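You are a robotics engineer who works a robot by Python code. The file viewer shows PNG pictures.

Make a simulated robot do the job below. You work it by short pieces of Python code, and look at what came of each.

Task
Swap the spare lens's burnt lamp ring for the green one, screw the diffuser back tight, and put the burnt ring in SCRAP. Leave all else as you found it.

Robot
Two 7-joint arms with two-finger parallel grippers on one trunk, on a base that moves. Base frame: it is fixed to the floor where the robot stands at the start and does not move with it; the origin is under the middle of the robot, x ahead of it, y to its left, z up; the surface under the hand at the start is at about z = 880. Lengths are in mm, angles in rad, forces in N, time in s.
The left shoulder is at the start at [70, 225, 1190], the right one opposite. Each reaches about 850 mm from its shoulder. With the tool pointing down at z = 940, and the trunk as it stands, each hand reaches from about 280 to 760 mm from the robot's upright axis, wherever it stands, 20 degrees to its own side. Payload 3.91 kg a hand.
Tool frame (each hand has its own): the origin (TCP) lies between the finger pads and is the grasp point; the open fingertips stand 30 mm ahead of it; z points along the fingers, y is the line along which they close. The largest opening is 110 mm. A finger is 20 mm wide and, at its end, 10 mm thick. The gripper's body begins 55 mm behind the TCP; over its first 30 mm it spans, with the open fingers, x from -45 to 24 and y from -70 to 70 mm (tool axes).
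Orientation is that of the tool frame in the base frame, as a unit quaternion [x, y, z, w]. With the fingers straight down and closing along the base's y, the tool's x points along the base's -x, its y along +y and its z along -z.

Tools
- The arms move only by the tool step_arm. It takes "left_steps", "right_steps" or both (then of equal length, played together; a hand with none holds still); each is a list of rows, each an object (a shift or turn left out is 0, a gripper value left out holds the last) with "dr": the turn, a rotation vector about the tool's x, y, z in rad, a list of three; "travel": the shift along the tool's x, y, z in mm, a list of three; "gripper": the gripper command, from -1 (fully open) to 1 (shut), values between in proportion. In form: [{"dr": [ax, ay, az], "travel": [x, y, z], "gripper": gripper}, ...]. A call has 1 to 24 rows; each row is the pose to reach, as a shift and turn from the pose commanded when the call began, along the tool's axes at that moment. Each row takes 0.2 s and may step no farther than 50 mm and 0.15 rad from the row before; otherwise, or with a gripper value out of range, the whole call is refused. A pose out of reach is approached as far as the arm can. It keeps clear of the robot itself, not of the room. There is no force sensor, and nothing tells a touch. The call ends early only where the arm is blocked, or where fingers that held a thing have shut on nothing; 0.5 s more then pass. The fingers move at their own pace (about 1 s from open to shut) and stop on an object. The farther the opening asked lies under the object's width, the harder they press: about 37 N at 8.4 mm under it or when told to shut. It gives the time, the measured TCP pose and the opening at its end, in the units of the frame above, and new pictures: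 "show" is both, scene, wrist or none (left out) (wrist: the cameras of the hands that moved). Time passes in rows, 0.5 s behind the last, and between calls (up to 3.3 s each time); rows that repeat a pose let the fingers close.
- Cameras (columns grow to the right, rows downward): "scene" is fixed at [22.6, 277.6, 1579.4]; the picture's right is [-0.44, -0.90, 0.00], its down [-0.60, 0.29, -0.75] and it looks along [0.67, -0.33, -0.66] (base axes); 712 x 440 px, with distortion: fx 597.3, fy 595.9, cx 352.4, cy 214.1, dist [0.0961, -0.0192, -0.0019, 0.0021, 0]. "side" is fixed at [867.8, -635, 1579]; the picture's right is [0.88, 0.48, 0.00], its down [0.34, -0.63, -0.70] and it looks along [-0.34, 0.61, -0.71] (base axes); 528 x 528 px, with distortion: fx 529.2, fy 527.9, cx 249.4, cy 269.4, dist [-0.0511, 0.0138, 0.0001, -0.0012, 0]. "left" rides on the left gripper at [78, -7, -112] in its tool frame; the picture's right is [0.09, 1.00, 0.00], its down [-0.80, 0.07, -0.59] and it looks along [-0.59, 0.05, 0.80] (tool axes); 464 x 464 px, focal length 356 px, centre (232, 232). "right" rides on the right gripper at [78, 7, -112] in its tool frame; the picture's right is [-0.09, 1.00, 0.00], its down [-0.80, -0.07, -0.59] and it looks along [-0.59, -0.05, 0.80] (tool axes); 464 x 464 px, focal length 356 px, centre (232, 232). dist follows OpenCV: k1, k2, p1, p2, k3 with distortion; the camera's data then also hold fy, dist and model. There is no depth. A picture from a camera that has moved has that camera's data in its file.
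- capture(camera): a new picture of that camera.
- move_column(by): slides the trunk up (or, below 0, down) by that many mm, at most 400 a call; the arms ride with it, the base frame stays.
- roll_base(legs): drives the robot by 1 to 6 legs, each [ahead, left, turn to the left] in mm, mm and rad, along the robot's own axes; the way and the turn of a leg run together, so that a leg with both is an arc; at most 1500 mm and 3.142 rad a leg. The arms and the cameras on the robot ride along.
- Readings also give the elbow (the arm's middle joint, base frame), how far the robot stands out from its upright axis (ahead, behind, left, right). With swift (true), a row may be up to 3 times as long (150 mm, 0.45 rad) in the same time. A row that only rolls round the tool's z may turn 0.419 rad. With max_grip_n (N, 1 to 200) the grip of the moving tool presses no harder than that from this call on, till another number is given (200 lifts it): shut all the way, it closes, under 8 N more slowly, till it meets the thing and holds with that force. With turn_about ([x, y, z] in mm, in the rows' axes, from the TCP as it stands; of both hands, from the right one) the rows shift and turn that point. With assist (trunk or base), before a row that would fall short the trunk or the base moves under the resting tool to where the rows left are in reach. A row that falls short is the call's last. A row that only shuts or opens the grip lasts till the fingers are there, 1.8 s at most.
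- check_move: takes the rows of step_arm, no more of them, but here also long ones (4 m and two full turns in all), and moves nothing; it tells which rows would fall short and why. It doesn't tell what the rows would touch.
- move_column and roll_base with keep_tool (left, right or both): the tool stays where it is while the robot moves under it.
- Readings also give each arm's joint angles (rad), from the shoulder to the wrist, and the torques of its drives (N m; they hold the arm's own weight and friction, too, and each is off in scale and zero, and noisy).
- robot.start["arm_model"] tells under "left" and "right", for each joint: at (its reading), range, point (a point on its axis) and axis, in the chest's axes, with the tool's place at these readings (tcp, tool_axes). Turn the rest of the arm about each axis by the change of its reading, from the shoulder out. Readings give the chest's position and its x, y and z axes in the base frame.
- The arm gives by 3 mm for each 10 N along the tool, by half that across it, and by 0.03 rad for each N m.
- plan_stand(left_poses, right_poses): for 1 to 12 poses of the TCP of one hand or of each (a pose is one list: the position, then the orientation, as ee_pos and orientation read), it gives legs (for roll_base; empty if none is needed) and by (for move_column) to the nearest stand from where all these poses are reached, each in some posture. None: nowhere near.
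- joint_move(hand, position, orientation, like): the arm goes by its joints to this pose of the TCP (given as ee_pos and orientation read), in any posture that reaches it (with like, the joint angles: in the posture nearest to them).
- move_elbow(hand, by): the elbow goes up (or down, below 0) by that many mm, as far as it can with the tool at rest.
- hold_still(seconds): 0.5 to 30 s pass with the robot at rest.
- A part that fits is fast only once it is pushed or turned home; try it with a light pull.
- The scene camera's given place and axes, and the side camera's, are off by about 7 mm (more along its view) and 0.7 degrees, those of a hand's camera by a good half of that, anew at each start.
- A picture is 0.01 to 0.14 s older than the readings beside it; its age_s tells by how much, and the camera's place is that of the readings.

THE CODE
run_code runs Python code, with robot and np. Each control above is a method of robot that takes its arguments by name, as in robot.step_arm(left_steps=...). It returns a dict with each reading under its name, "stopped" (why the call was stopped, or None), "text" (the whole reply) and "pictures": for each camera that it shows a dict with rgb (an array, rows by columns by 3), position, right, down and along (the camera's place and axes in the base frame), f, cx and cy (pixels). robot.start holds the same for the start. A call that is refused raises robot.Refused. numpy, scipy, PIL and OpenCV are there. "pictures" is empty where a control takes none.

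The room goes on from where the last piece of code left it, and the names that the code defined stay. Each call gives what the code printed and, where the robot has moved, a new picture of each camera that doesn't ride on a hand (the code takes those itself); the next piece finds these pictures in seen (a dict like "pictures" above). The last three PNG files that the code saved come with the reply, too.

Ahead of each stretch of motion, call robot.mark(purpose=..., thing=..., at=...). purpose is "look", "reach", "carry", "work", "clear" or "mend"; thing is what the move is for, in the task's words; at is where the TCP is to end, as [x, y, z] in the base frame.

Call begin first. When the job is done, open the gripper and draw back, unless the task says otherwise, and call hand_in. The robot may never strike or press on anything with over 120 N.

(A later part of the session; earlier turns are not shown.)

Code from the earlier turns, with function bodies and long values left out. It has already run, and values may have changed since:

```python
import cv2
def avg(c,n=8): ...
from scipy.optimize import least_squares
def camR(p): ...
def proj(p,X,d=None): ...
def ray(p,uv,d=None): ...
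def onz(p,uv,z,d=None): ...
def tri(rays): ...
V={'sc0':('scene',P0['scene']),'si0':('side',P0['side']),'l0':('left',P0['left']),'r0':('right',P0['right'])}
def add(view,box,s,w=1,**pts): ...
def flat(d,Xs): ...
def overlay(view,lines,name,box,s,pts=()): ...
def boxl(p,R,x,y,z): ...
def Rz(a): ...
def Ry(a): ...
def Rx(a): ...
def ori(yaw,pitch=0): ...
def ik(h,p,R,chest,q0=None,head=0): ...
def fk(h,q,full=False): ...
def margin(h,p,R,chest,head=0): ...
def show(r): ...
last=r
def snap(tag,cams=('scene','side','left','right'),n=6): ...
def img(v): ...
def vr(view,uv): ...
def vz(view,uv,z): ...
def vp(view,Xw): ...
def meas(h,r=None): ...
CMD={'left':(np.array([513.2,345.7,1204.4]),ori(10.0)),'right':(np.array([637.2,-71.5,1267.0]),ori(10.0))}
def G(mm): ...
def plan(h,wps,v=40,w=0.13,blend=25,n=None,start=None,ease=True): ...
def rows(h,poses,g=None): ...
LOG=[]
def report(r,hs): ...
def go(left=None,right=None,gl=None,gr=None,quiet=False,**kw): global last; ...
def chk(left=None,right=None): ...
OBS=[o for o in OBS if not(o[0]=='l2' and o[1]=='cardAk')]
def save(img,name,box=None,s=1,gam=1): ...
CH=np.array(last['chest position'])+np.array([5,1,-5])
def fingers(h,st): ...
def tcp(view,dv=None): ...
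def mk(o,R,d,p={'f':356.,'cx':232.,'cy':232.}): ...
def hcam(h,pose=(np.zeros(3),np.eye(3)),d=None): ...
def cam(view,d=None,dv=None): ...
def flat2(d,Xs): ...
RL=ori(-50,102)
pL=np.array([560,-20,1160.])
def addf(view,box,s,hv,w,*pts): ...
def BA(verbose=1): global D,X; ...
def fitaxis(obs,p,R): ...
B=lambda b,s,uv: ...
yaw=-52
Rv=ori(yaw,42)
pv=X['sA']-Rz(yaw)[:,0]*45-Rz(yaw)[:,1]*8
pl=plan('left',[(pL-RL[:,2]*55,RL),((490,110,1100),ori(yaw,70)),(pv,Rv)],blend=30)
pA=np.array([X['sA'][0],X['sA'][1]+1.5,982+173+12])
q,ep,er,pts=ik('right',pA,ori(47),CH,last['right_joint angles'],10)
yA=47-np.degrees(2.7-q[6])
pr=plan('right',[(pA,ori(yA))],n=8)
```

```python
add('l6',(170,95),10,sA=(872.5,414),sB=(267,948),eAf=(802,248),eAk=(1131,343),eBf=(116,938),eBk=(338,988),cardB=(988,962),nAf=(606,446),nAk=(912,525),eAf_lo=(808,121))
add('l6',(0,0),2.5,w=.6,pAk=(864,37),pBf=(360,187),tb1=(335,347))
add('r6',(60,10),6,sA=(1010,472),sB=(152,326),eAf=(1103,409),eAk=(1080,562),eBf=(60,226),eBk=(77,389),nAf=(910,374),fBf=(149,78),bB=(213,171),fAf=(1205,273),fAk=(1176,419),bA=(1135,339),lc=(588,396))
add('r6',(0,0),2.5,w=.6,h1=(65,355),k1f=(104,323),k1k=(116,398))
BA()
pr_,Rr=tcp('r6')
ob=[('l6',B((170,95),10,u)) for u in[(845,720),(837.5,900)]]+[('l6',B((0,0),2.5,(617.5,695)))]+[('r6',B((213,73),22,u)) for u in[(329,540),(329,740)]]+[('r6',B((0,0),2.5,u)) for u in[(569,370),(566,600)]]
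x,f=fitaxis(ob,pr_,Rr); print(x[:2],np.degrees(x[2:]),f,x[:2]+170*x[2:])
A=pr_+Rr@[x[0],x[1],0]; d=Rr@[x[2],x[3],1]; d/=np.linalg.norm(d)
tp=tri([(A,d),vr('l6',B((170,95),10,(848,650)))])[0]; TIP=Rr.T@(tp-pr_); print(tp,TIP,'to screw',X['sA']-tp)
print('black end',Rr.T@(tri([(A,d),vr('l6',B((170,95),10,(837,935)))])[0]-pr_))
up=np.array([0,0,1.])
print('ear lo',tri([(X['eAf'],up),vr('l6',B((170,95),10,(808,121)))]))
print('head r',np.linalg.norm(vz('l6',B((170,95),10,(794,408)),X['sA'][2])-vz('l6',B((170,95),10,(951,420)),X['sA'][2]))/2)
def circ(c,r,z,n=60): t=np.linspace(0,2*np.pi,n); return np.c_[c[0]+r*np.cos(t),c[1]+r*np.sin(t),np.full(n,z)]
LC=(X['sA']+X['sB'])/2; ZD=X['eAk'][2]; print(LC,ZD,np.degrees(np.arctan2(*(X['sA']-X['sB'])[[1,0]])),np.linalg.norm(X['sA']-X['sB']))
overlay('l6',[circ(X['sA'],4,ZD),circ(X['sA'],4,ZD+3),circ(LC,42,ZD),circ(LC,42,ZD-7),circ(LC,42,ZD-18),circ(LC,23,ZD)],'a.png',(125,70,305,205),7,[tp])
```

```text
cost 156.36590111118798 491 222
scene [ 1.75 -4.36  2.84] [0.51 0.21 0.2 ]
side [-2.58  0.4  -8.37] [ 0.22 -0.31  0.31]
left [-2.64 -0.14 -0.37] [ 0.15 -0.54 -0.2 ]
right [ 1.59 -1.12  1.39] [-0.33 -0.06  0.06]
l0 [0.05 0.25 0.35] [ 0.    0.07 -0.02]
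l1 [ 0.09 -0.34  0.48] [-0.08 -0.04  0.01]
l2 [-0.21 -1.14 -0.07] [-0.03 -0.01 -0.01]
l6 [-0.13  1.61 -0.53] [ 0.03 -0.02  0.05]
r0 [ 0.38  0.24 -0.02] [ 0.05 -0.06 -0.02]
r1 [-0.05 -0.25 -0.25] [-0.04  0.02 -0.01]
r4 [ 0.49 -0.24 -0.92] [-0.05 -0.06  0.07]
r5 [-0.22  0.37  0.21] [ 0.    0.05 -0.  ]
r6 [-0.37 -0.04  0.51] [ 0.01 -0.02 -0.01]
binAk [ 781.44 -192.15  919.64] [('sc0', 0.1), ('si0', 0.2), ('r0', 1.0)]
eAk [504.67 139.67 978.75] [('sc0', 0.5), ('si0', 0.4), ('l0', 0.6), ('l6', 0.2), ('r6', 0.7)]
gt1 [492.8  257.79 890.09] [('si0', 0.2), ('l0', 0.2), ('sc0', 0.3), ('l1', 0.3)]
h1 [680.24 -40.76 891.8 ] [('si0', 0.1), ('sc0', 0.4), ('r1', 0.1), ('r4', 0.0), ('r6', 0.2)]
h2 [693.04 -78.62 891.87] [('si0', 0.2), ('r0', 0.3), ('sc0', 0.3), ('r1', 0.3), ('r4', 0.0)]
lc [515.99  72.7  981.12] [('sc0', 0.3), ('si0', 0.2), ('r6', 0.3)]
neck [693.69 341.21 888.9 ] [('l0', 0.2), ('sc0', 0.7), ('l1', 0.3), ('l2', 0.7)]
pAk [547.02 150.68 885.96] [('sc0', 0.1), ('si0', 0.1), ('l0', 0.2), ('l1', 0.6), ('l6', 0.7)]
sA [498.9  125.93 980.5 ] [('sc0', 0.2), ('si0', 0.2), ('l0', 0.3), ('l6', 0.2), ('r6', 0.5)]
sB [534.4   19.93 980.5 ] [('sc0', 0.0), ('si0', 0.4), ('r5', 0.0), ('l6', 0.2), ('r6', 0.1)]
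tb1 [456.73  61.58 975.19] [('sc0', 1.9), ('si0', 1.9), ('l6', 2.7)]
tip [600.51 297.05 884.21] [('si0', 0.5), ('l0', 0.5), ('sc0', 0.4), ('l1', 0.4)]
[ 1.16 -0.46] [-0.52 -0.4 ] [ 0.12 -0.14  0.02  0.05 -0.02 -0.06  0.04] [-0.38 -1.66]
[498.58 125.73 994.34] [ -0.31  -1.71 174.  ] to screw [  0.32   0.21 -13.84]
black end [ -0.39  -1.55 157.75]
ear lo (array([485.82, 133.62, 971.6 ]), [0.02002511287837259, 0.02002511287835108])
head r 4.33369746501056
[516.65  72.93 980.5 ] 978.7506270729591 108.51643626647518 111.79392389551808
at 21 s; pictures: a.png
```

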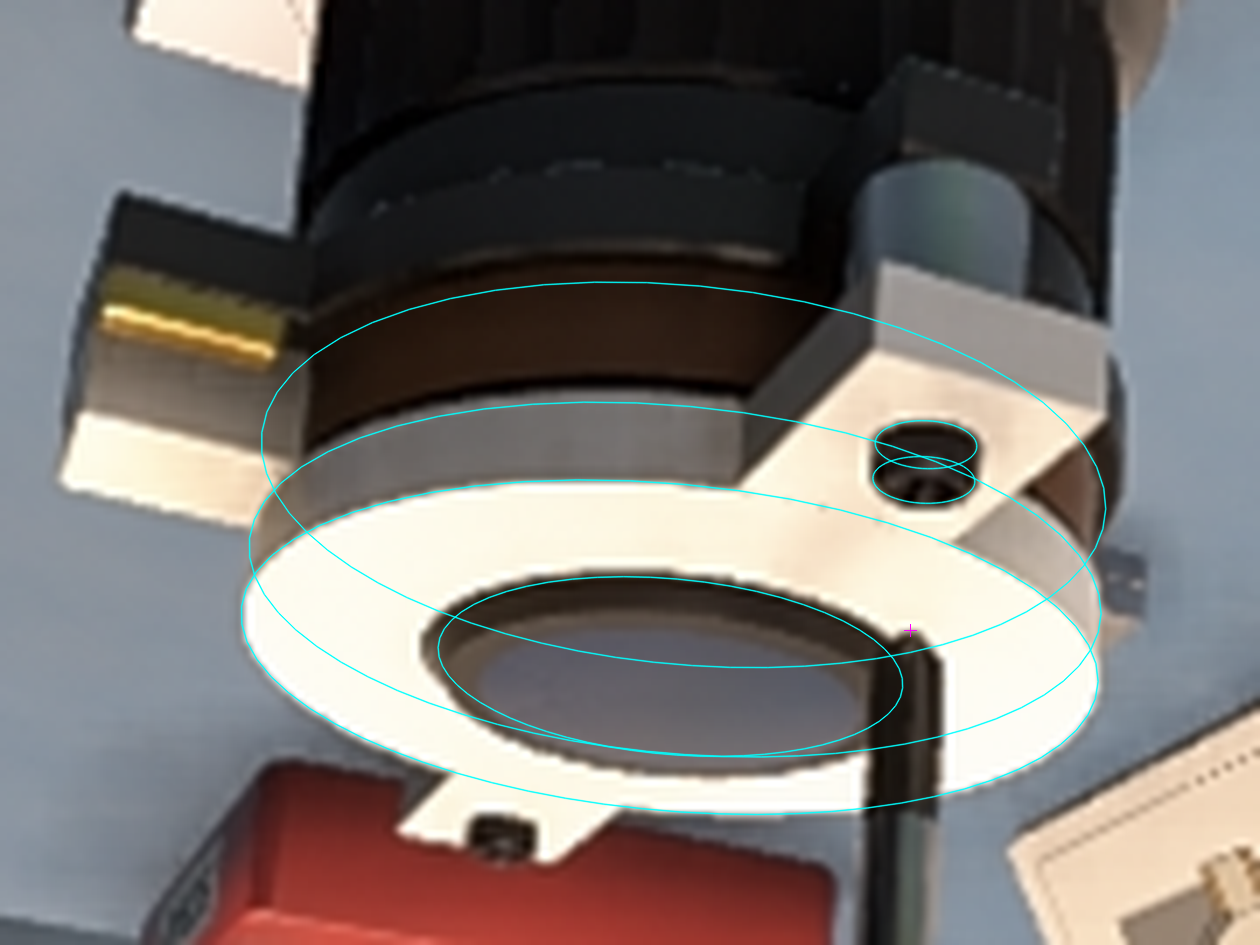

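```python
OBS=[o for o in OBS if not(o[0]=='l6' and o[1]=='tb1')]
def rect(view,O,ex,ey,xr,yr,s=16,gam=0.7,tick=5,yoff=0):
    xs=np.arange(xr[0],xr[1],1/s); ys=np.arange(yr[1],yr[0],-1/s); gx,gy=np.meshgrid(xs,ys)
    W=np.array(O,float)+gx.reshape(-1,1)*ex+gy.reshape(-1,1)*ey; uv=(vp(view,W)-0.5).astype(np.float32).reshape(gx.shape+(2,))
    a=cv2.remap(img(view).astype(np.float32),uv[...,0],uv[...,1],cv2.INTER_CUBIC); a=np.ascontiguousarray((255*(np.clip(a,0,255)/255)**gam).astype(np.uint8))
    if tick:
        for y in range(int(np.ceil(yr[0])),int(yr[1])+1):
            r_=int(round((yr[1]-y)*s)); cv2.line(a,(0,r_),(18 if y%tick==0 else 7,r_),(0,255,255),1)
            if y%tick==0:
                cv2.putText(a,str(y+yoff),(20,r_+4),0,0.4,(255,0,0),1)
                for x in range(int(np.ceil(xr[0])),int(xr[1])+1):
                    if x%tick==0: cv2.drawMarker(a,(int(round((x-xr[0])*s)),r_),(255,0,255) if x==0 else (0,200,255),cv2.MARKER_CROSS,7,1)
        cv2.putText(a,view,(60,14),0,0.5,(255,0,0),1)
    return a
def sideview(view,P_,zr=(-14,30),w=12,s=16,**k):
    f=np.array(P_)-cam(view)['position']; f[2]=0; f/=np.linalg.norm(f); ex=np.cross(f,up); z0=round(P_[2])
    return rect(view,[P_[0],P_[1],0],ex,up,(-w,w),(z0+zr[0],z0+zr[1]),s,**k)
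def topview(view,P_,w=12,h=22,s=16,**k): return rect(view,P_,np.array([0,-1.,0]),np.array([1.,0,0]),(-w,w),(-h,h),s,**k)
def tp_(t,yaw): R=ori(yaw); return (np.array(t,float)-R@TIP,R)
BIAS=CMD['right'][0]+CMD['right'][1]@TIP-tp; print(BIAS)
SA=X['sA'].copy(); SB=X['sB'].copy()
def at(S_,z): return np.array([S_[0],S_[1],z])+BIAS
robot.mark(purpose='work',thing='diffuser screw',at=list(map(float,tp_(at(SA,978),21)[0])))
go(right=[tp_(at(SA,990),27),tp_(at(SA,985),21),tp_(at(SA,981),21),tp_(at(SA,978),21)])
snap(7,('left','right'))
save(np.hstack([sideview('l6',SA),sideview('l7',SA),topview('r6',SA),topview('r7',SA)]),'a.png')
```

```text
[ 1.25  1.29 -1.34]
t 22.2 stopped None chest [72.8, 20.4, 1280.1]
  right [ 496.8  128.4 1152.6] err [-2.45 -0.3   1.94] deg [-0.07 -0.25  0.2 ] open 29.0 
    q [2.283, 0.082, -1.957, 1.646, -1.197, 0.675, 2.929] tau [11.09, 3.75, 6.37, -3.69, 0.0, 0.32, -0.01]
at 22 s; pictures: scene, side, a.png
```

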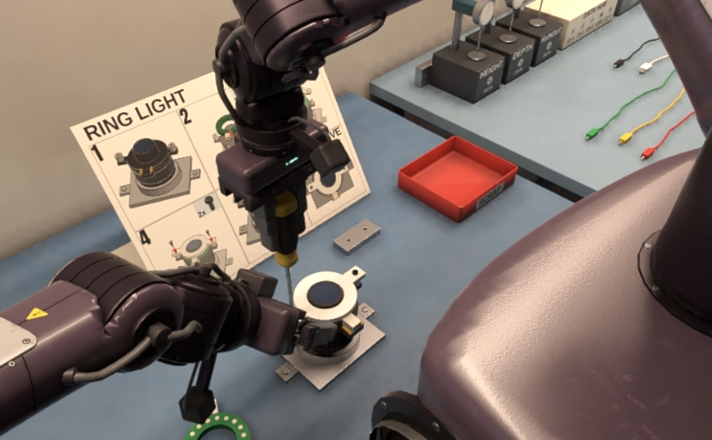

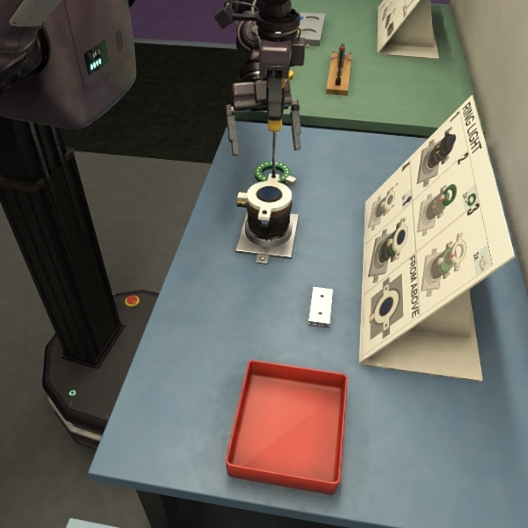

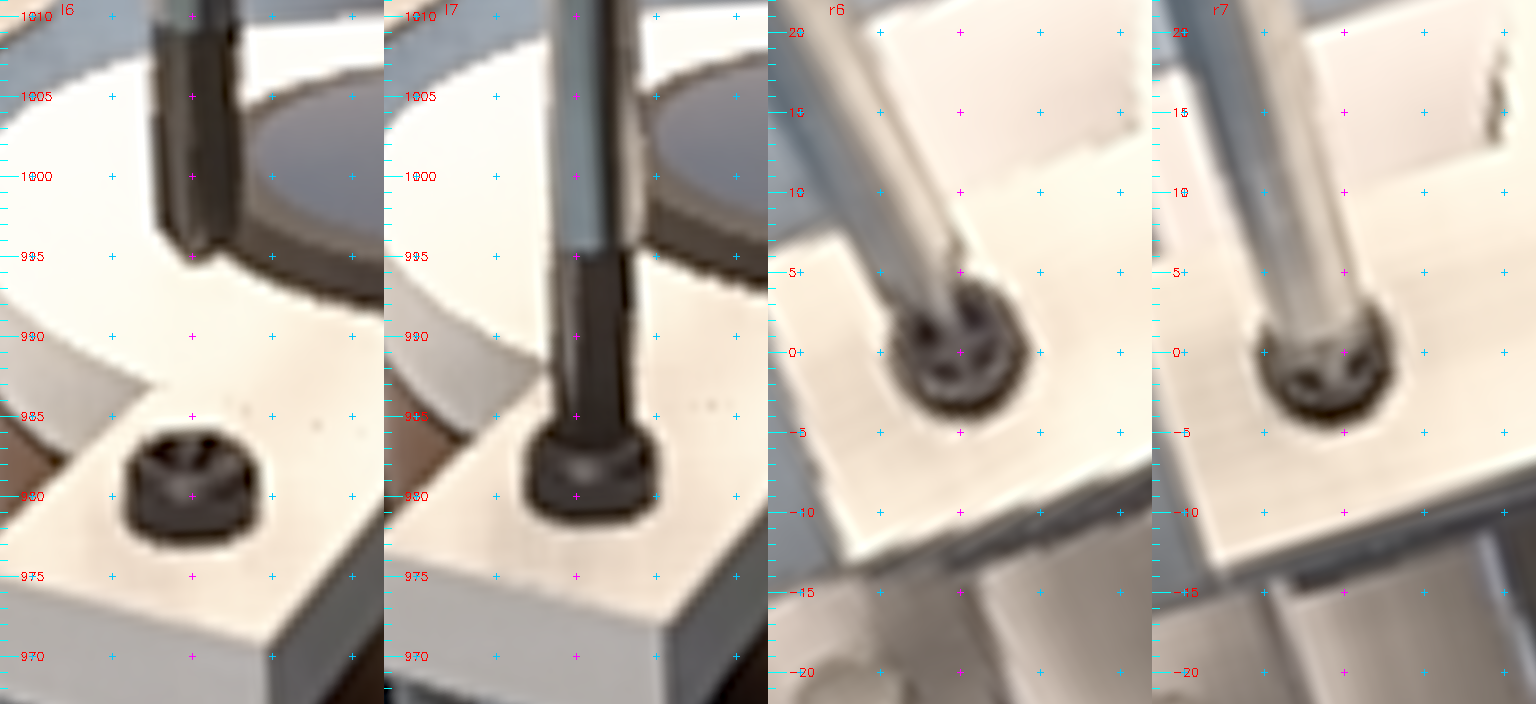

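```python
LREF='l6'
def gray(a): return cv2.cvtColor(np.asarray(a,np.float32),cv2.COLOR_RGB2GRAY)
def lock(view,ref=None,box=(140,20,235,140)):
    ref=ref or LREF; x0,y0,x1,y1=box
    W=np.float32([[1,0,x0],[0,1,y0]])
    _,W=cv2.findTransformECC(gray(img(ref))[y0:y1,x0:x1],gray(img(view)),W,cv2.MOTION_TRANSLATION,(3,50,1e-5),None,1)
    sh=W[:,2]-[x0,y0]; p,R=tcp(ref); c=cam(ref)
    V[view][1]['_T']=(p-(c['right']*sh[0]+c['down']*sh[1])*220/356,R); return sh
NS=[7]
def look(cams=('left','right'),lk=True):
    NS[0]+=1; snap(NS[0],cams,4)
    if lk: print('view',NS[0],'shift',lock('l%d'%NS[0]))
    else: print('view',NS[0])
    return str(NS[0])
print(lock('l7'))
def yawof(R): return np.degrees(np.arctan2(-R[1,0],-R[0,0]))
YAW=[21.]
def tiprows(seq,**kw):
    # seq: list of (tip position command, yaw in deg); rows turn about the tip
    global last
    for i in range(0,len(seq),24):
        p0,R0=CMD['right']; t0=p0+R0@TIP; y0=YAW[0]; rs=[]
        for t,y in seq[i:i+24]:
            rs.append({'travel':[round(float(v),4) for v in R0.T@(np.array(t)-t0)],'dr':[0,0,float(-np.radians(y-y0))]})
        r=robot.step_arm(right_steps=rs,turn_about=[float(v) for v in TIP],**kw); last=r
        CMD['right']=tp_(t,y); YAW[0]=y; LOG.append((dict(CMD),r))
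        if r['stopped']: print(r['text']); report(r,['right']); raise RuntimeError('stopped')
    report(r,['right']); return r
def roll(t,y0,y1,step=23.5,soft=False):
    ys=[]
    if soft: y0=y0+np.sign(y1-y0)*12; ys=[y0]
    n=int(np.ceil(abs(y1-y0)/step)); return [(t,y) for y in ys+list(np.linspace(y0,y1,n+1)[1:])]
old=TIP.copy(); TIP=np.array([-0.3,-1.4,174.]); BIAS=BIAS+CMD['right'][1]@(TIP-old)
t=at(SA,976.8)
tiprows([(t,21)]+roll(t,21,291,soft=True))
k=look()
save(np.hstack([sideview('l7',SA),sideview('l'+k,SA),topview('r7',SA),topview('r'+k,SA)]),'a.png')
```

```text
[ 0.33 -0.14]
t 25.2 stopped None chest [72.2, 20.2, 1280.2]
  right [ 499.5  126.7 1152.9] err [-1.73 -1.59  3.44] deg [-0.29 -0.22 -0.13] open 29.0 
    q [2.569, -0.051, -2.292, 1.726, -0.644, 0.873, -1.504] tau [8.59, 4.73, 2.87, -4.07, 0.23, 0.22, -0.04]
view 8 shift [0.52 0.07]
at 25 s; pictures: scene, side, a.png
```

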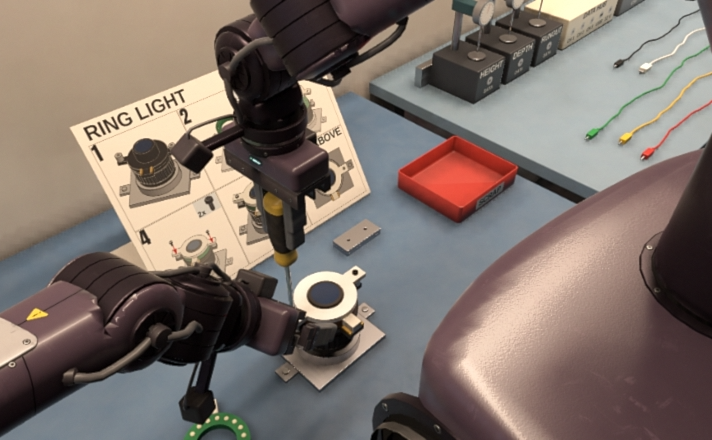

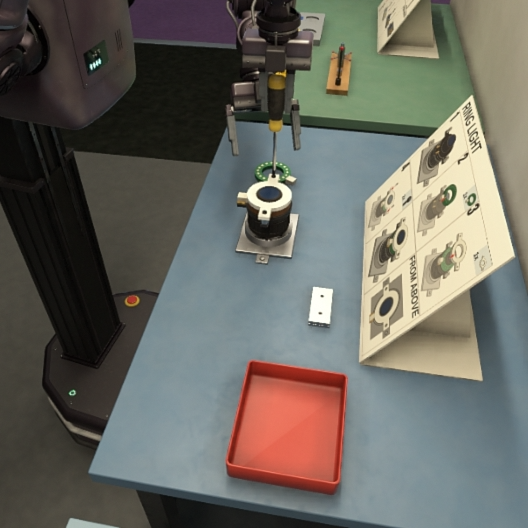

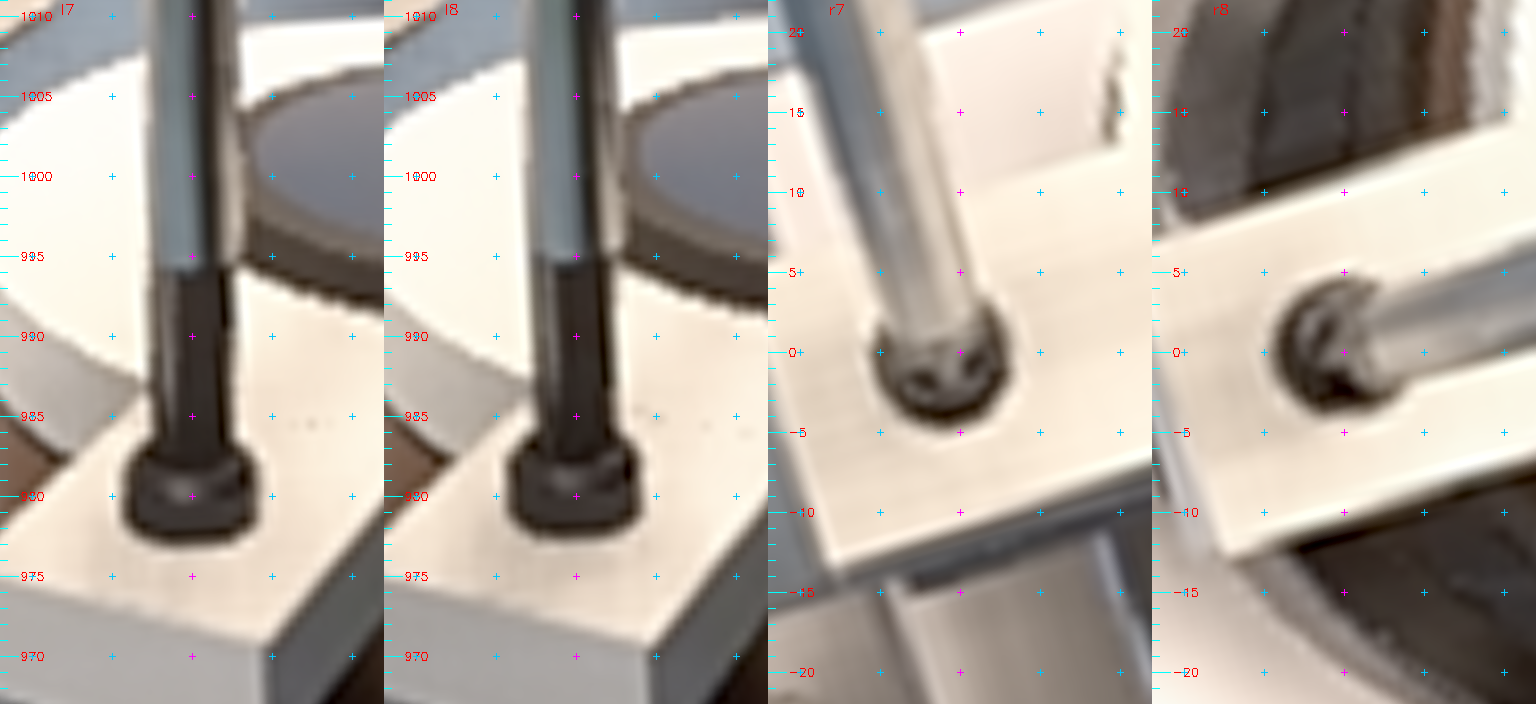

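```python
print(robot.check_move(right_steps=[{'dr':[0,0,-np.radians(a)]} for a in (22,45,67,80,90)])['text'])
tiprows([(at(SA,981),289),(at(SA,986),289)])
k1=look()
tiprows(roll(at(SA,986),289,19))
k=look()
save(np.hstack([sideview('l'+k1,SA),sideview('l'+k,SA),topview('r'+k1,SA),topview('r'+k,SA)]),'a.png')
```

```text
every row is in reach
t 26.0 stopped None chest [72.7, 20.2, 1280.1]
  right [ 498.6  126.6 1159.8] err [-2.66 -1.64  1.14] deg [-0.12  0.23  0.12] open 29.0 
    q [2.573, -0.038, -2.286, 1.719, -0.654, 0.892, -1.487] tau [11.41, 4.49, 3.62, -5.86, -0.12, 0.09, -0.03]
view 9 shift [ 0.61 -0.54]
t 29.3 stopped None chest [72.5, 19.4, 1280.3]
  right [ 498.5  126.5 1159.3] err [-0.79 -2.23  0.64] deg [0.09 0.13 0.34] open 29.0 
    q [2.248, 0.096, -1.901, 1.618, -1.279, 0.66, 2.92] tau [13.06, 2.8, 6.86, -4.01, -0.25, 0.21, -0.05]
view 10 shift [ 0.42 -0.5 ]
at 29 s; pictures: scene, side, a.png
```

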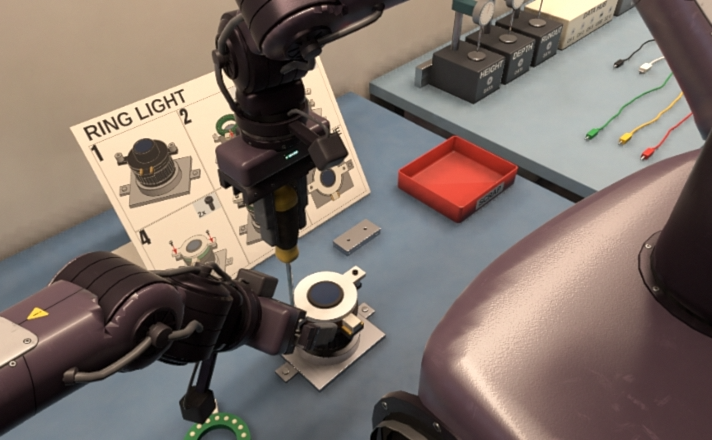

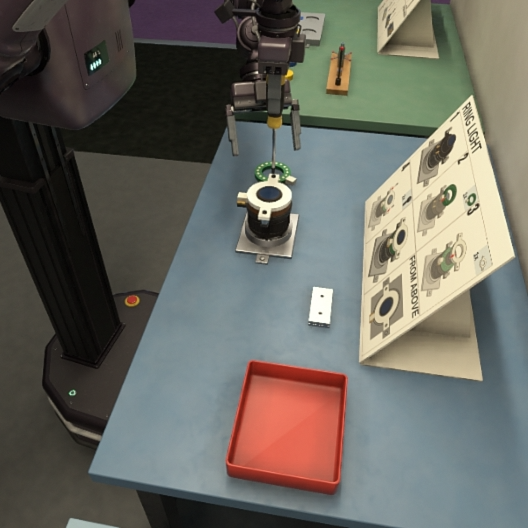

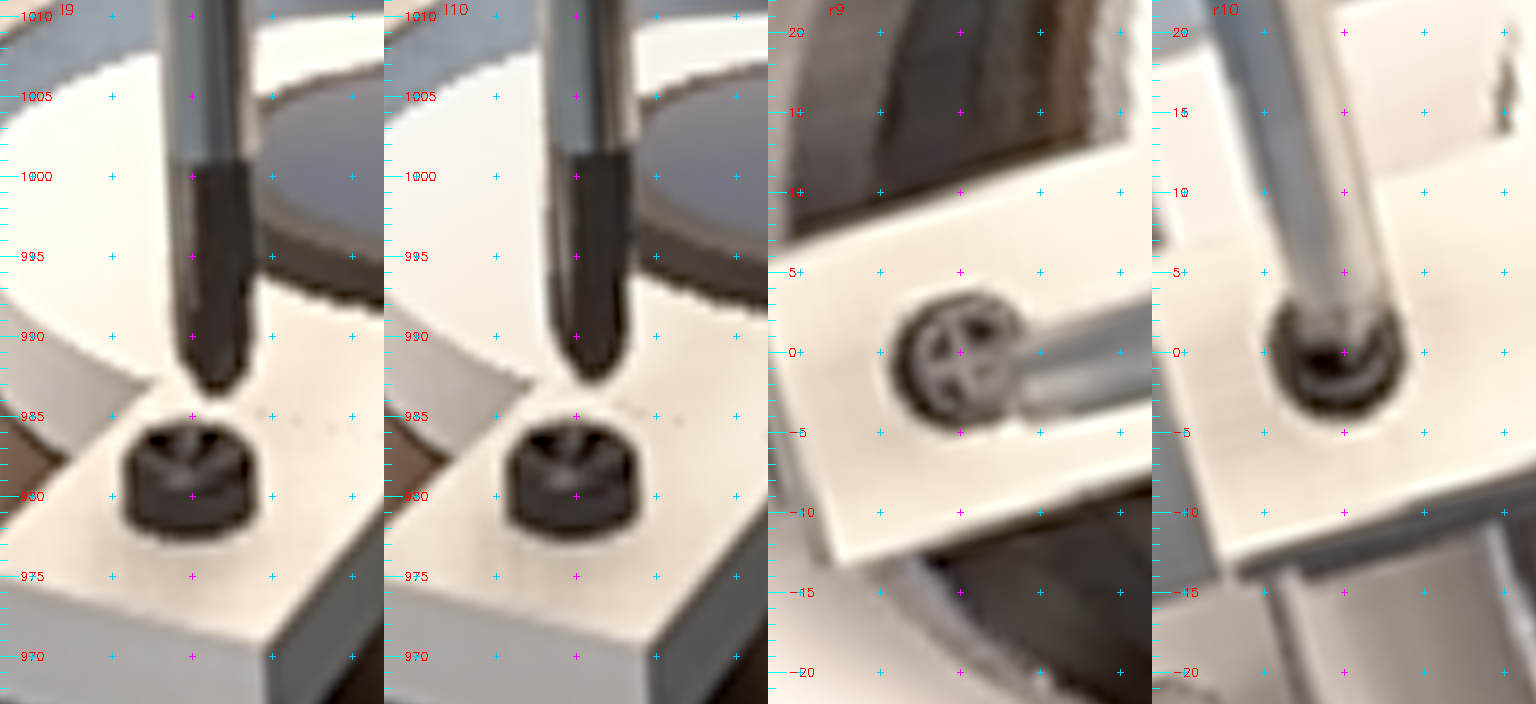

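```python
from scipy.ndimage import map_coordinates
TIPC=np.array([-0.31,-1.71,174.])
def samp(view,W):
    W=np.asarray(W); uv=vp(view,W.reshape(-1,3))-0.5; return map_coordinates(gray(img(view)),[uv[:,1],uv[:,0]],order=1).reshape(W.shape[:-1])
def headfit(view,S_,zc,rad=4.3):
    c=np.array([S_[0],S_[1],zc]); f=cam(view)['position']-c; a0=np.arctan2(f[1],f[0])
    for it in range(3):
        an=a0+np.radians(np.linspace(-100,100,21)); rr=np.arange(7,2,-0.1); pts=[]
        for a in an:
            u=np.array([np.cos(a),np.sin(a),0]); g=samp(view,c+rr[:,None]*u); th=(g[:8].mean()+g.min())/2; i=np.argmax(g<th)
            if i>0: pts.append((c+u*(rr[i]+0.1*(th-g[i])/(g[i-1]-g[i])-0.3*abs(np.cos(a-a0))))[:2])
        pts=np.array(pts); s=least_squares(lambda x:np.r_[np.linalg.norm(pts-x[:2],axis=1)-x[2],(x[2]-4.2)*2],[c[0],c[1],4.2],loss='soft_l1',f_scale=0.2); c[:2]=s.x[:2]
    return c
def slip(view,ref='r6'):
    x0,y0,x1,y1=208,132,248,152; a=img(ref); b=img(view)
    f=lambda a:((a[...,0]-a[...,2])/(a.sum(2)+20)).astype(np.float32)
    W=np.float32([[1,0,x0],[0,1,y0]]); _,W=cv2.findTransformECC(f(a)[y0:y1,x0:x1],f(b),W,cv2.MOTION_TRANSLATION,(3,50,1e-5),None,1); return W[:,2]-[x0,y0]
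def headz(view,S_):
    f=np.array(S_)-cam(view)['position']; f[2]=0; f/=np.linalg.norm(f); ex=np.cross(f,up); zs=np.arange(975.5,992,0.05); out=[]
    for o in(-3.2,3.2):
        g=samp(view,np.array([S_[0],S_[1],0])+ex*o+zs[:,None]*up); th=(g[:15].mean()+g.min())/2; out.append(zs[np.argmax(g<th)])
    return np.mean(out)
HZ0={'A':headz('l6',SA),'B':headz('l6',SB)}; SS={'A':SA,'B':SB}
def status(k,n):
    S_=SS[n]; rise=headz('l'+k,S_)-HZ0[n]; c=headfit('r'+k,S_,980.5+rise); p,R=tcp('r'+k); t=p+R@TIPC
    print(k,n,'rise %.2f'%rise,'tip-screw',(t-c)[:2],'tipz %.1f'%t[2],'slip',slip('r'+k)); return rise,(t-c)[:2]
for k_ in '6','7','8','9','10': status(k_,'A')
```

```text
6 A rise 0.00 tip-screw [-0.41 -0.32] tipz 994.3 slip [0. 0.]
7 A rise 0.05 tip-screw [ 0.01 -0.25] tipz 978.4 slip [ 0.04 -0.12]
8 A rise 0.47 tip-screw [-0.1  -0.44] tipz 978.8 slip [0.31 0.09]
9 A rise 0.42 tip-screw [-1.74 -0.77] tipz 985.5 slip [0.23 0.18]
10 A rise 0.50 tip-screw [-0.09 -1.11] tipz 985.3 slip [ 0.11 -0.22]
at 29 s; pictures: none, as the robot has not moved
```

```python
BIAS=BIAS+np.array([0.3,0.75,0])
def unscrew(n,rise,y0,y1,rewind=True):
    S_=SS[n]; seq=[]
    if rewind: tiprows(roll(at(S_,985.5+rise),YAW[0],y0)); status(look(),n)
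    t=at(S_,977.2+rise); dr=0.7*(y1-y0)/360
    tiprows([(at(S_,981+rise),y0),(t,y0)]+roll(t,y0,y1,soft=True)+[(at(S_,980.5+rise+dr),y1),(at(S_,985.5+rise+dr),y1)])
    k=look(); return k,status(k,n)[0]
k,rise=unscrew('A',0.5,19,379,False)
save(np.hstack([sideview('l10',SA),sideview('l'+k,SA),topview('r'+k,SA)]),'a.png')
```

```text
t 33.7 stopped None chest [72.3, 20.2, 1279.9]
  right [ 497.8  127.4 1159.8] err [-1.79 -2.08  0.44] deg [-0.02  0.11  0.34] open 29.0 
    q [2.677, -0.119, -2.414, 1.745, -0.375, 0.934, -2.899] tau [9.9, 5.91, 1.33, -5.89, -0.1, 0.2, -0.08]
view 11 shift [ 1.08 -0.44]
11 A rise 1.17 tip-screw [-0.76 -0.21] tipz 986.0 slip [ 0.19 -0.42]
at 34 s; pictures: scene, side, a.png
```

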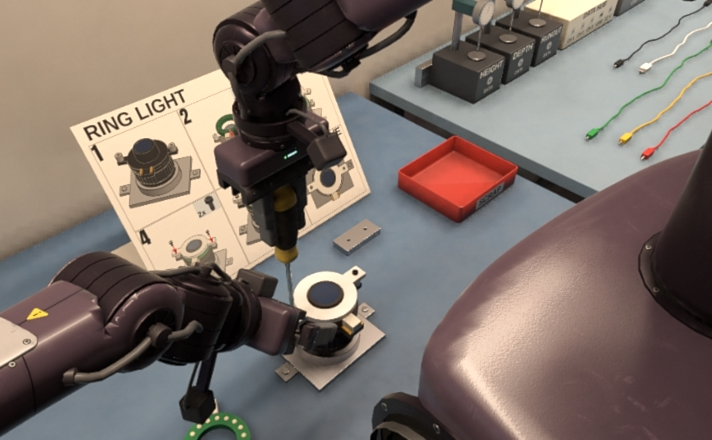

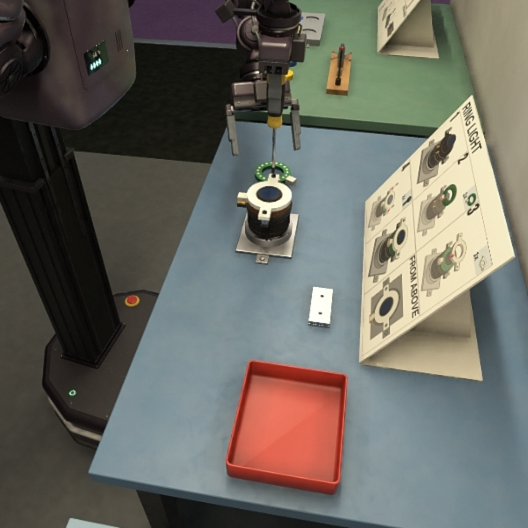

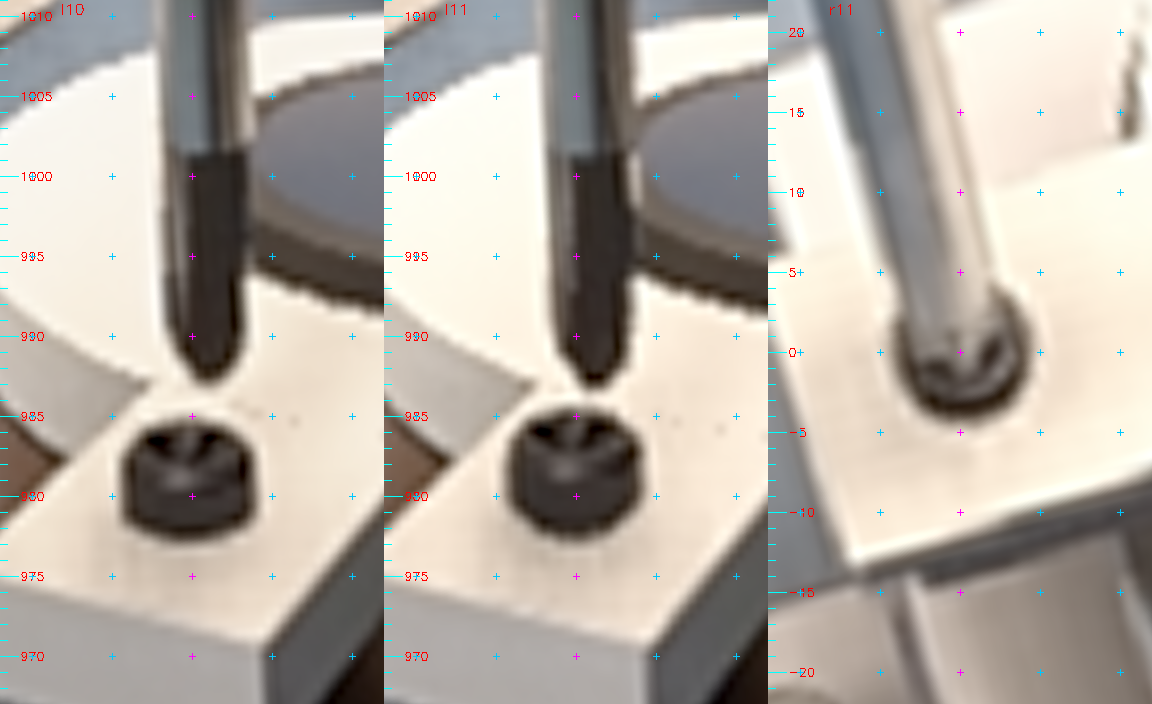

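```python
E0=np.array([0.1,-0.1])
def unscrew(n,rise,y0,y1,rewind=True):
    global BIAS
    S_=SS[n]
    if rewind:
        tiprows(roll(at(S_,985.5+rise),YAW[0],y0)); e=status(look(),n)[1]-E0
        assert np.linalg.norm(e)<2.0
        BIAS=BIAS-0.8*np.r_[e,0]
    t=at(S_,977.2+rise); dr=0.7*(y1-y0)/360
    tiprows([(at(S_,981+rise),y0),(t,y0)]+roll(t,y0,y1,soft=True)+[(at(S_,980.5+rise+dr),y1),(at(S_,985.5+rise+dr),y1)])
    k=look(); return k,status(k,n)[0]
ks=[]
for i in range(3):
    k,r2=unscrew('A',rise,19,379); ks.append(k); d_=r2-rise; rise=r2
    if not 0.5<d_<0.95: break
save(np.hstack([sideview('l'+k,SA) for k in ks]+[topview('r'+k,SA)]),'a.png')
```

```text
t 37.3 stopped None chest [74.8, 19.5, 1281.0]
  right [ 499.9  128.1 1160.7] err [ 0.31 -1.38  1.36] deg [-0.04  0.23  0.34] open 29.0 
    q [2.239, 0.091, -1.892, 1.607, -1.295, 0.656, 2.909] tau [13.32, 3.93, 7.84, -3.56, -0.21, 0.24, -0.11]
view 12 shift [-0.45 -0.24]
12 A rise 1.17 tip-screw [ 0.37 -0.17] tipz 986.3 slip [ 0.23 -0.46]
t 41.8 stopped None chest [72.6, 20.2, 1279.1]
  right [ 496.2  127.9 1161.8] err [-3.18 -1.64  1.76] deg [ 0.    0.   -0.11] open 29.0 
    q [2.672, -0.106, -2.393, 1.751, -0.412, 0.925, -2.911] tau [10.2, 6.02, 2.44, -4.91, -0.16, 0.13, -0.02]
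view 13 shift [ 0.88 -0.54]
13 A rise 1.80 tip-screw [-2.   -0.09] tipz 987.2 slip [ 0.23 -0.56]
t 45.5 stopped None chest [74.0, 19.6, 1278.7]
  right [ 497.4  128.2 1162. ] err [-1.98 -1.34  2.04] deg [-0.28  0.3   0.  ] open 29.0 
    q [2.232, 0.093, -1.881, 1.606, -1.309, 0.651, 2.909] tau [13.41, 2.68, 7.09, -4.42, -0.12, 0.21, -0.15]
view 14 shift [ 0.28 -0.12]
14 A rise 1.92 tip-screw [-1.06 -0.23] tipz 987.6 slip [ 0.33 -0.57]
t 50.1 stopped None chest [72.3, 19.8, 1279.2]
  right [ 497.8  128.8 1161.1] err [-2.51 -0.84  0.44] deg [-0.34 -0.06 -0.11] open 29.0 
    q [2.665, -0.112, -2.391, 1.737, -0.424, 0.934, -2.92] tau [10.79, 5.87, 2.51, -5.8, -0.04, 0.21, -0.05]
view 15 shift [ 0.38 -0.43]
15 A rise 2.20 tip-screw [-0.37  0.69] tipz 986.8 slip [ 0.3  -0.69]
at 50 s; pictures: scene, side, a.png
```

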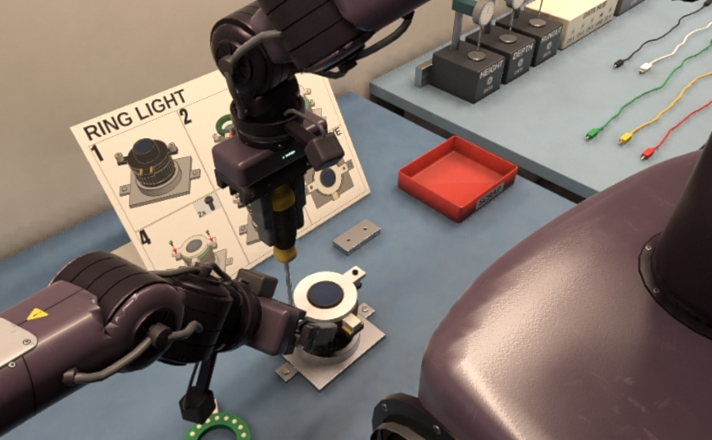

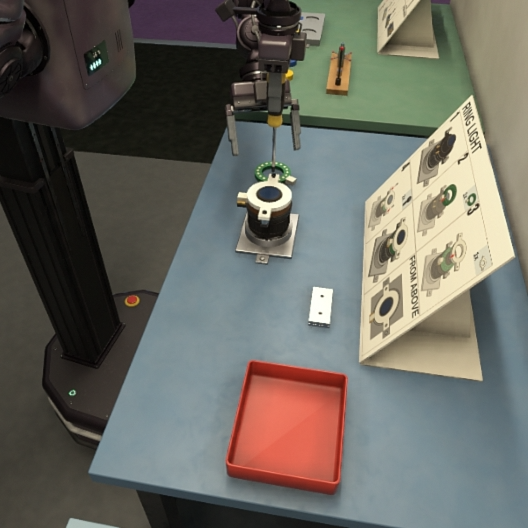

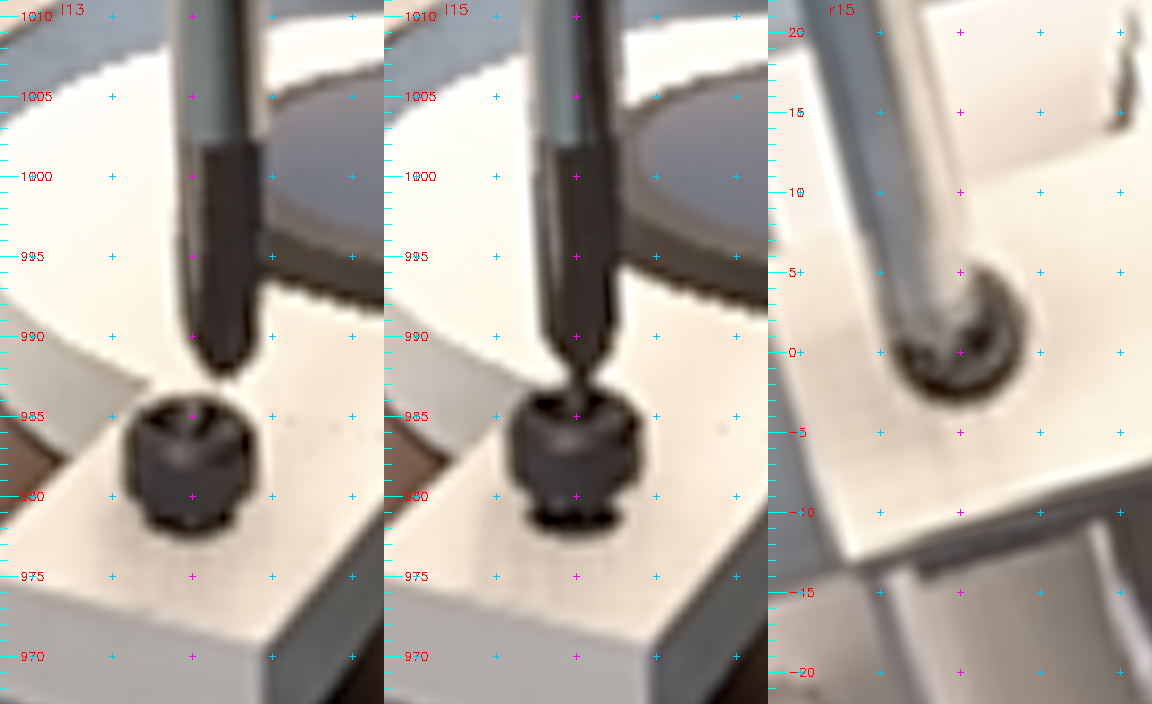

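```python
def patch(view,S_,dz=0,dx=0,xs=np.arange(-5.5,5.51,0.25),zs=np.arange(978.8,983.6,0.2)):
    f=np.array(S_)-cam(view)['position']; f[2]=0; f/=np.linalg.norm(f); ex=np.cross(f,up)
    return samp(view,np.array([S_[0],S_[1],0])+(xs[None,:,None]+dx)*ex+(zs[:,None,None]+dz)*up)
def headz(view,S_,ref='l6',rng=(-1,16)):
    T_=patch(ref,S_); T_=(T_-T_.mean())/T_.std(); best=[]
    for dz in np.arange(*rng,0.1):
        for dx in(-.3,0,.3):
            g=patch(view,S_,dz,dx); best.append((float((T_*(g-g.mean())/g.std()).mean()),dz,dx))
    b=max(best); return b[1]
HZ0={'A':0,'B':0}
print([round(headz('l%d'%i,SA,rng=(-1,6)),2) for i in range(6,16)])
```

```text
[np.float64(-0.0), np.float64(-0.0), np.float64(0.5), np.float64(0.5), np.float64(0.5), np.float64(1.2), np.float64(1.4), np.float64(2.0), np.float64(2.1), np.float64(2.9)]
at 50 s; pictures: none, as the robot has not moved
```

```python
rise=2.7; ks=[]; rp=2.9
for i in range(3):
    k,r2=unscrew('A',rise,19,379); ks.append(k); d_=r2-rp; rp=r2; rise+=0.7
    if not 0.45<d_<1.0: break
save(np.hstack([sideview('l'+k,SA) for k in ks]+[topview('r'+k,SA)]),'a.png')
```

```text
t 53.8 stopped None chest [72.6, 20.6, 1280.3]
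  right [ 498.9  127.7 1162.7] err [-1.41 -1.94  1.84] deg [-0.17  0.32  0.11] open 29.0 
    q [2.26, 0.087, -1.915, 1.611, -1.267, 0.677, 2.922] tau [12.52, 3.3, 6.69, -4.29, 0.0, 0.01, -0.05]
view 16 shift [0.29 0.01]
16 A rise 2.90 tip-screw [0.1 0.4] tipz 988.7 slip [ 0.31 -0.77]
t 58.2 stopped None chest [72.6, 20.9, 1279.6]
  right [ 496.8  128.  1163.6] err [-3.51 -1.24  2.04] deg [-0.13  0.09 -0.24] open 29.0 
    q [2.674, -0.11, -2.398, 1.742, -0.407, 0.935, -2.909] tau [9.77, 5.11, 1.88, -5.35, -0.09, 0.15, -0.08]
view 17 shift [ 0.8  -0.52]
17 A rise 3.00 tip-screw [-0.64  0.2 ] tipz 988.8 slip [ 0.36 -0.79]
at 58 s; pictures: scene, side, a.png
```

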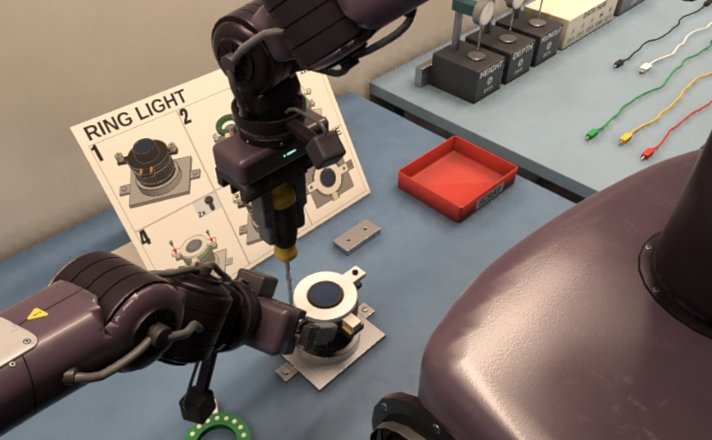

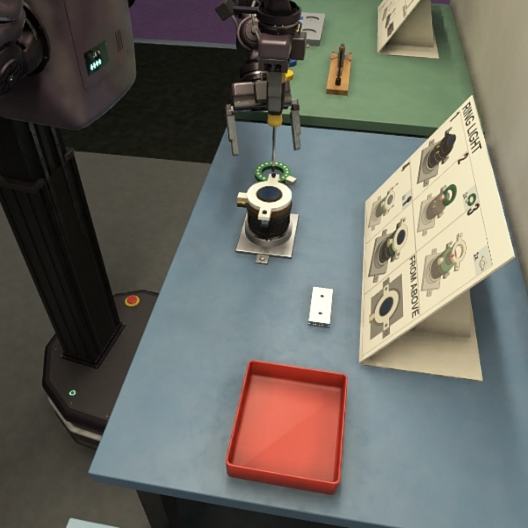

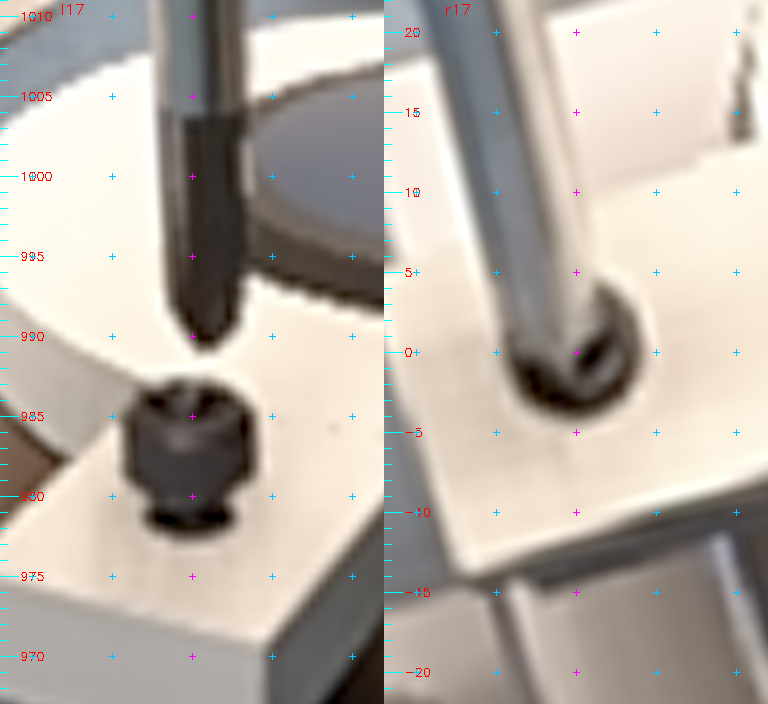

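```python
zs=np.arange(975,990,0.05)
for v in ['l6','l9','l10','l11','l12','l13','l14','l15','l16','l17']:
    g=patch(v,SA,xs=np.array([-3,-2.5,-2,-1,0,1]),zs=zs); o=[]
    for j in range(3):
        c=g[:,j]; d=np.where(c<135)[0]; d=d[zs[d]<988]; o.append(zs[d.max()])
    lo=np.mean([zs[np.argmax(g[:,j]<130)] for j in(3,4,5)])
    print(v,np.round(o,2),round(np.mean(o),2),'lo',round(lo,2))
save(np.hstack([sideview(v,SA,zr=(-5,12),w=7,s=26) for v in('l14','l15','l16','l17')]),'a.png')
```

```text
l6 [983.45 983.65 983.95] 983.68 lo 976.75
l9 [984.1  984.35 984.5 ] 984.32 lo 976.97
l10 [984.25 984.4  984.55] 984.4 lo 976.92
l11 [984.85 985.05 985.15] 985.02 lo 977.0
l12 [984.85 985.2  985.35] 985.13 lo 977.32
l13 [985.7  985.85 986.1 ] 985.88 lo 977.03
l14 [985.5 985.9 986. ] 985.8 lo 977.2
l15 [986.85 986.85 986.8 ] 986.83 lo 977.18
l16 [986.7  986.85 986.95] 986.83 lo 977.23
l17 [987.   986.95 987.  ] 986.98 lo 977.1
at 58 s; pictures: a.png
```

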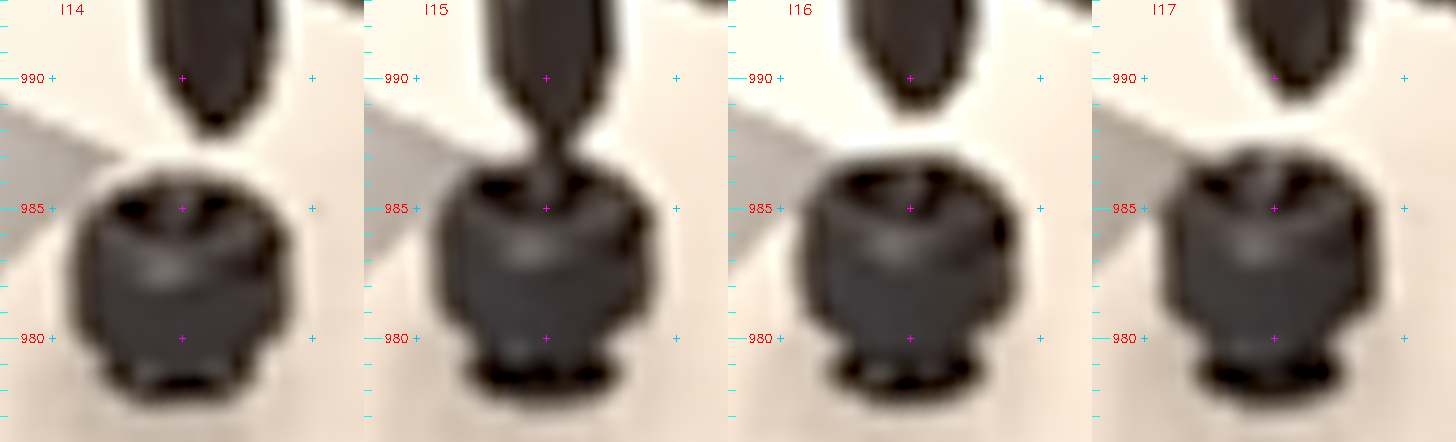

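```python
def transit(a,b,y0,y1,hop=6,n=None):
    n=n or max(8,int(np.ceil(abs(y1-y0)/23))); out=[]
    for i in range(1,n+1):
        u=i/n; s=np.clip((u-0.08)/0.84,0,1); s=s*s*(3-2*s); out.append((a+(b-a)*s+up*hop*np.sin(np.pi*u)**0.7*(i<n),y0+(y1-y0)*u))
    return out
t0=CMD['right'][0]+CMD['right'][1]@TIP
robot.mark(purpose='reach',thing='diffuser screw',at=list(map(float,tp_(at(SB,987),19)[0])))
tiprows(transit(t0,at(SB,987),379,19),swift=True)
k=look(); status(k,'B')
save(np.hstack([sideview('l'+k,SB),topview('r'+k,SB),topview('r6',SB),topview('r9',SB)]),'a.png')
save(np.hstack([sideview('l'+k,SA),topview('r'+k,SA),topview('r6',SA)]),'b.png')
```

```text
t 61.9 stopped None chest [72.9, 20.1, 1279.7]
  right [ 534.9   21.4 1161. ] err [-0.92 -1.83  1.34] deg [-0.28  0.3   0.23] open 29.0 
    q [2.335, 0.365, -2.053, 1.785, -1.255, 0.651, 2.761] tau [12.42, 0.58, 7.44, -4.28, -0.1, 0.15, -0.06]
view 18 shift [ 0.38 -0.38]
18 B rise 0.10 tip-screw [0.67 0.04] tipz 986.8 slip [ 0.08 -0.88]
at 62 s; pictures: scene, side, a.png, b.png
```

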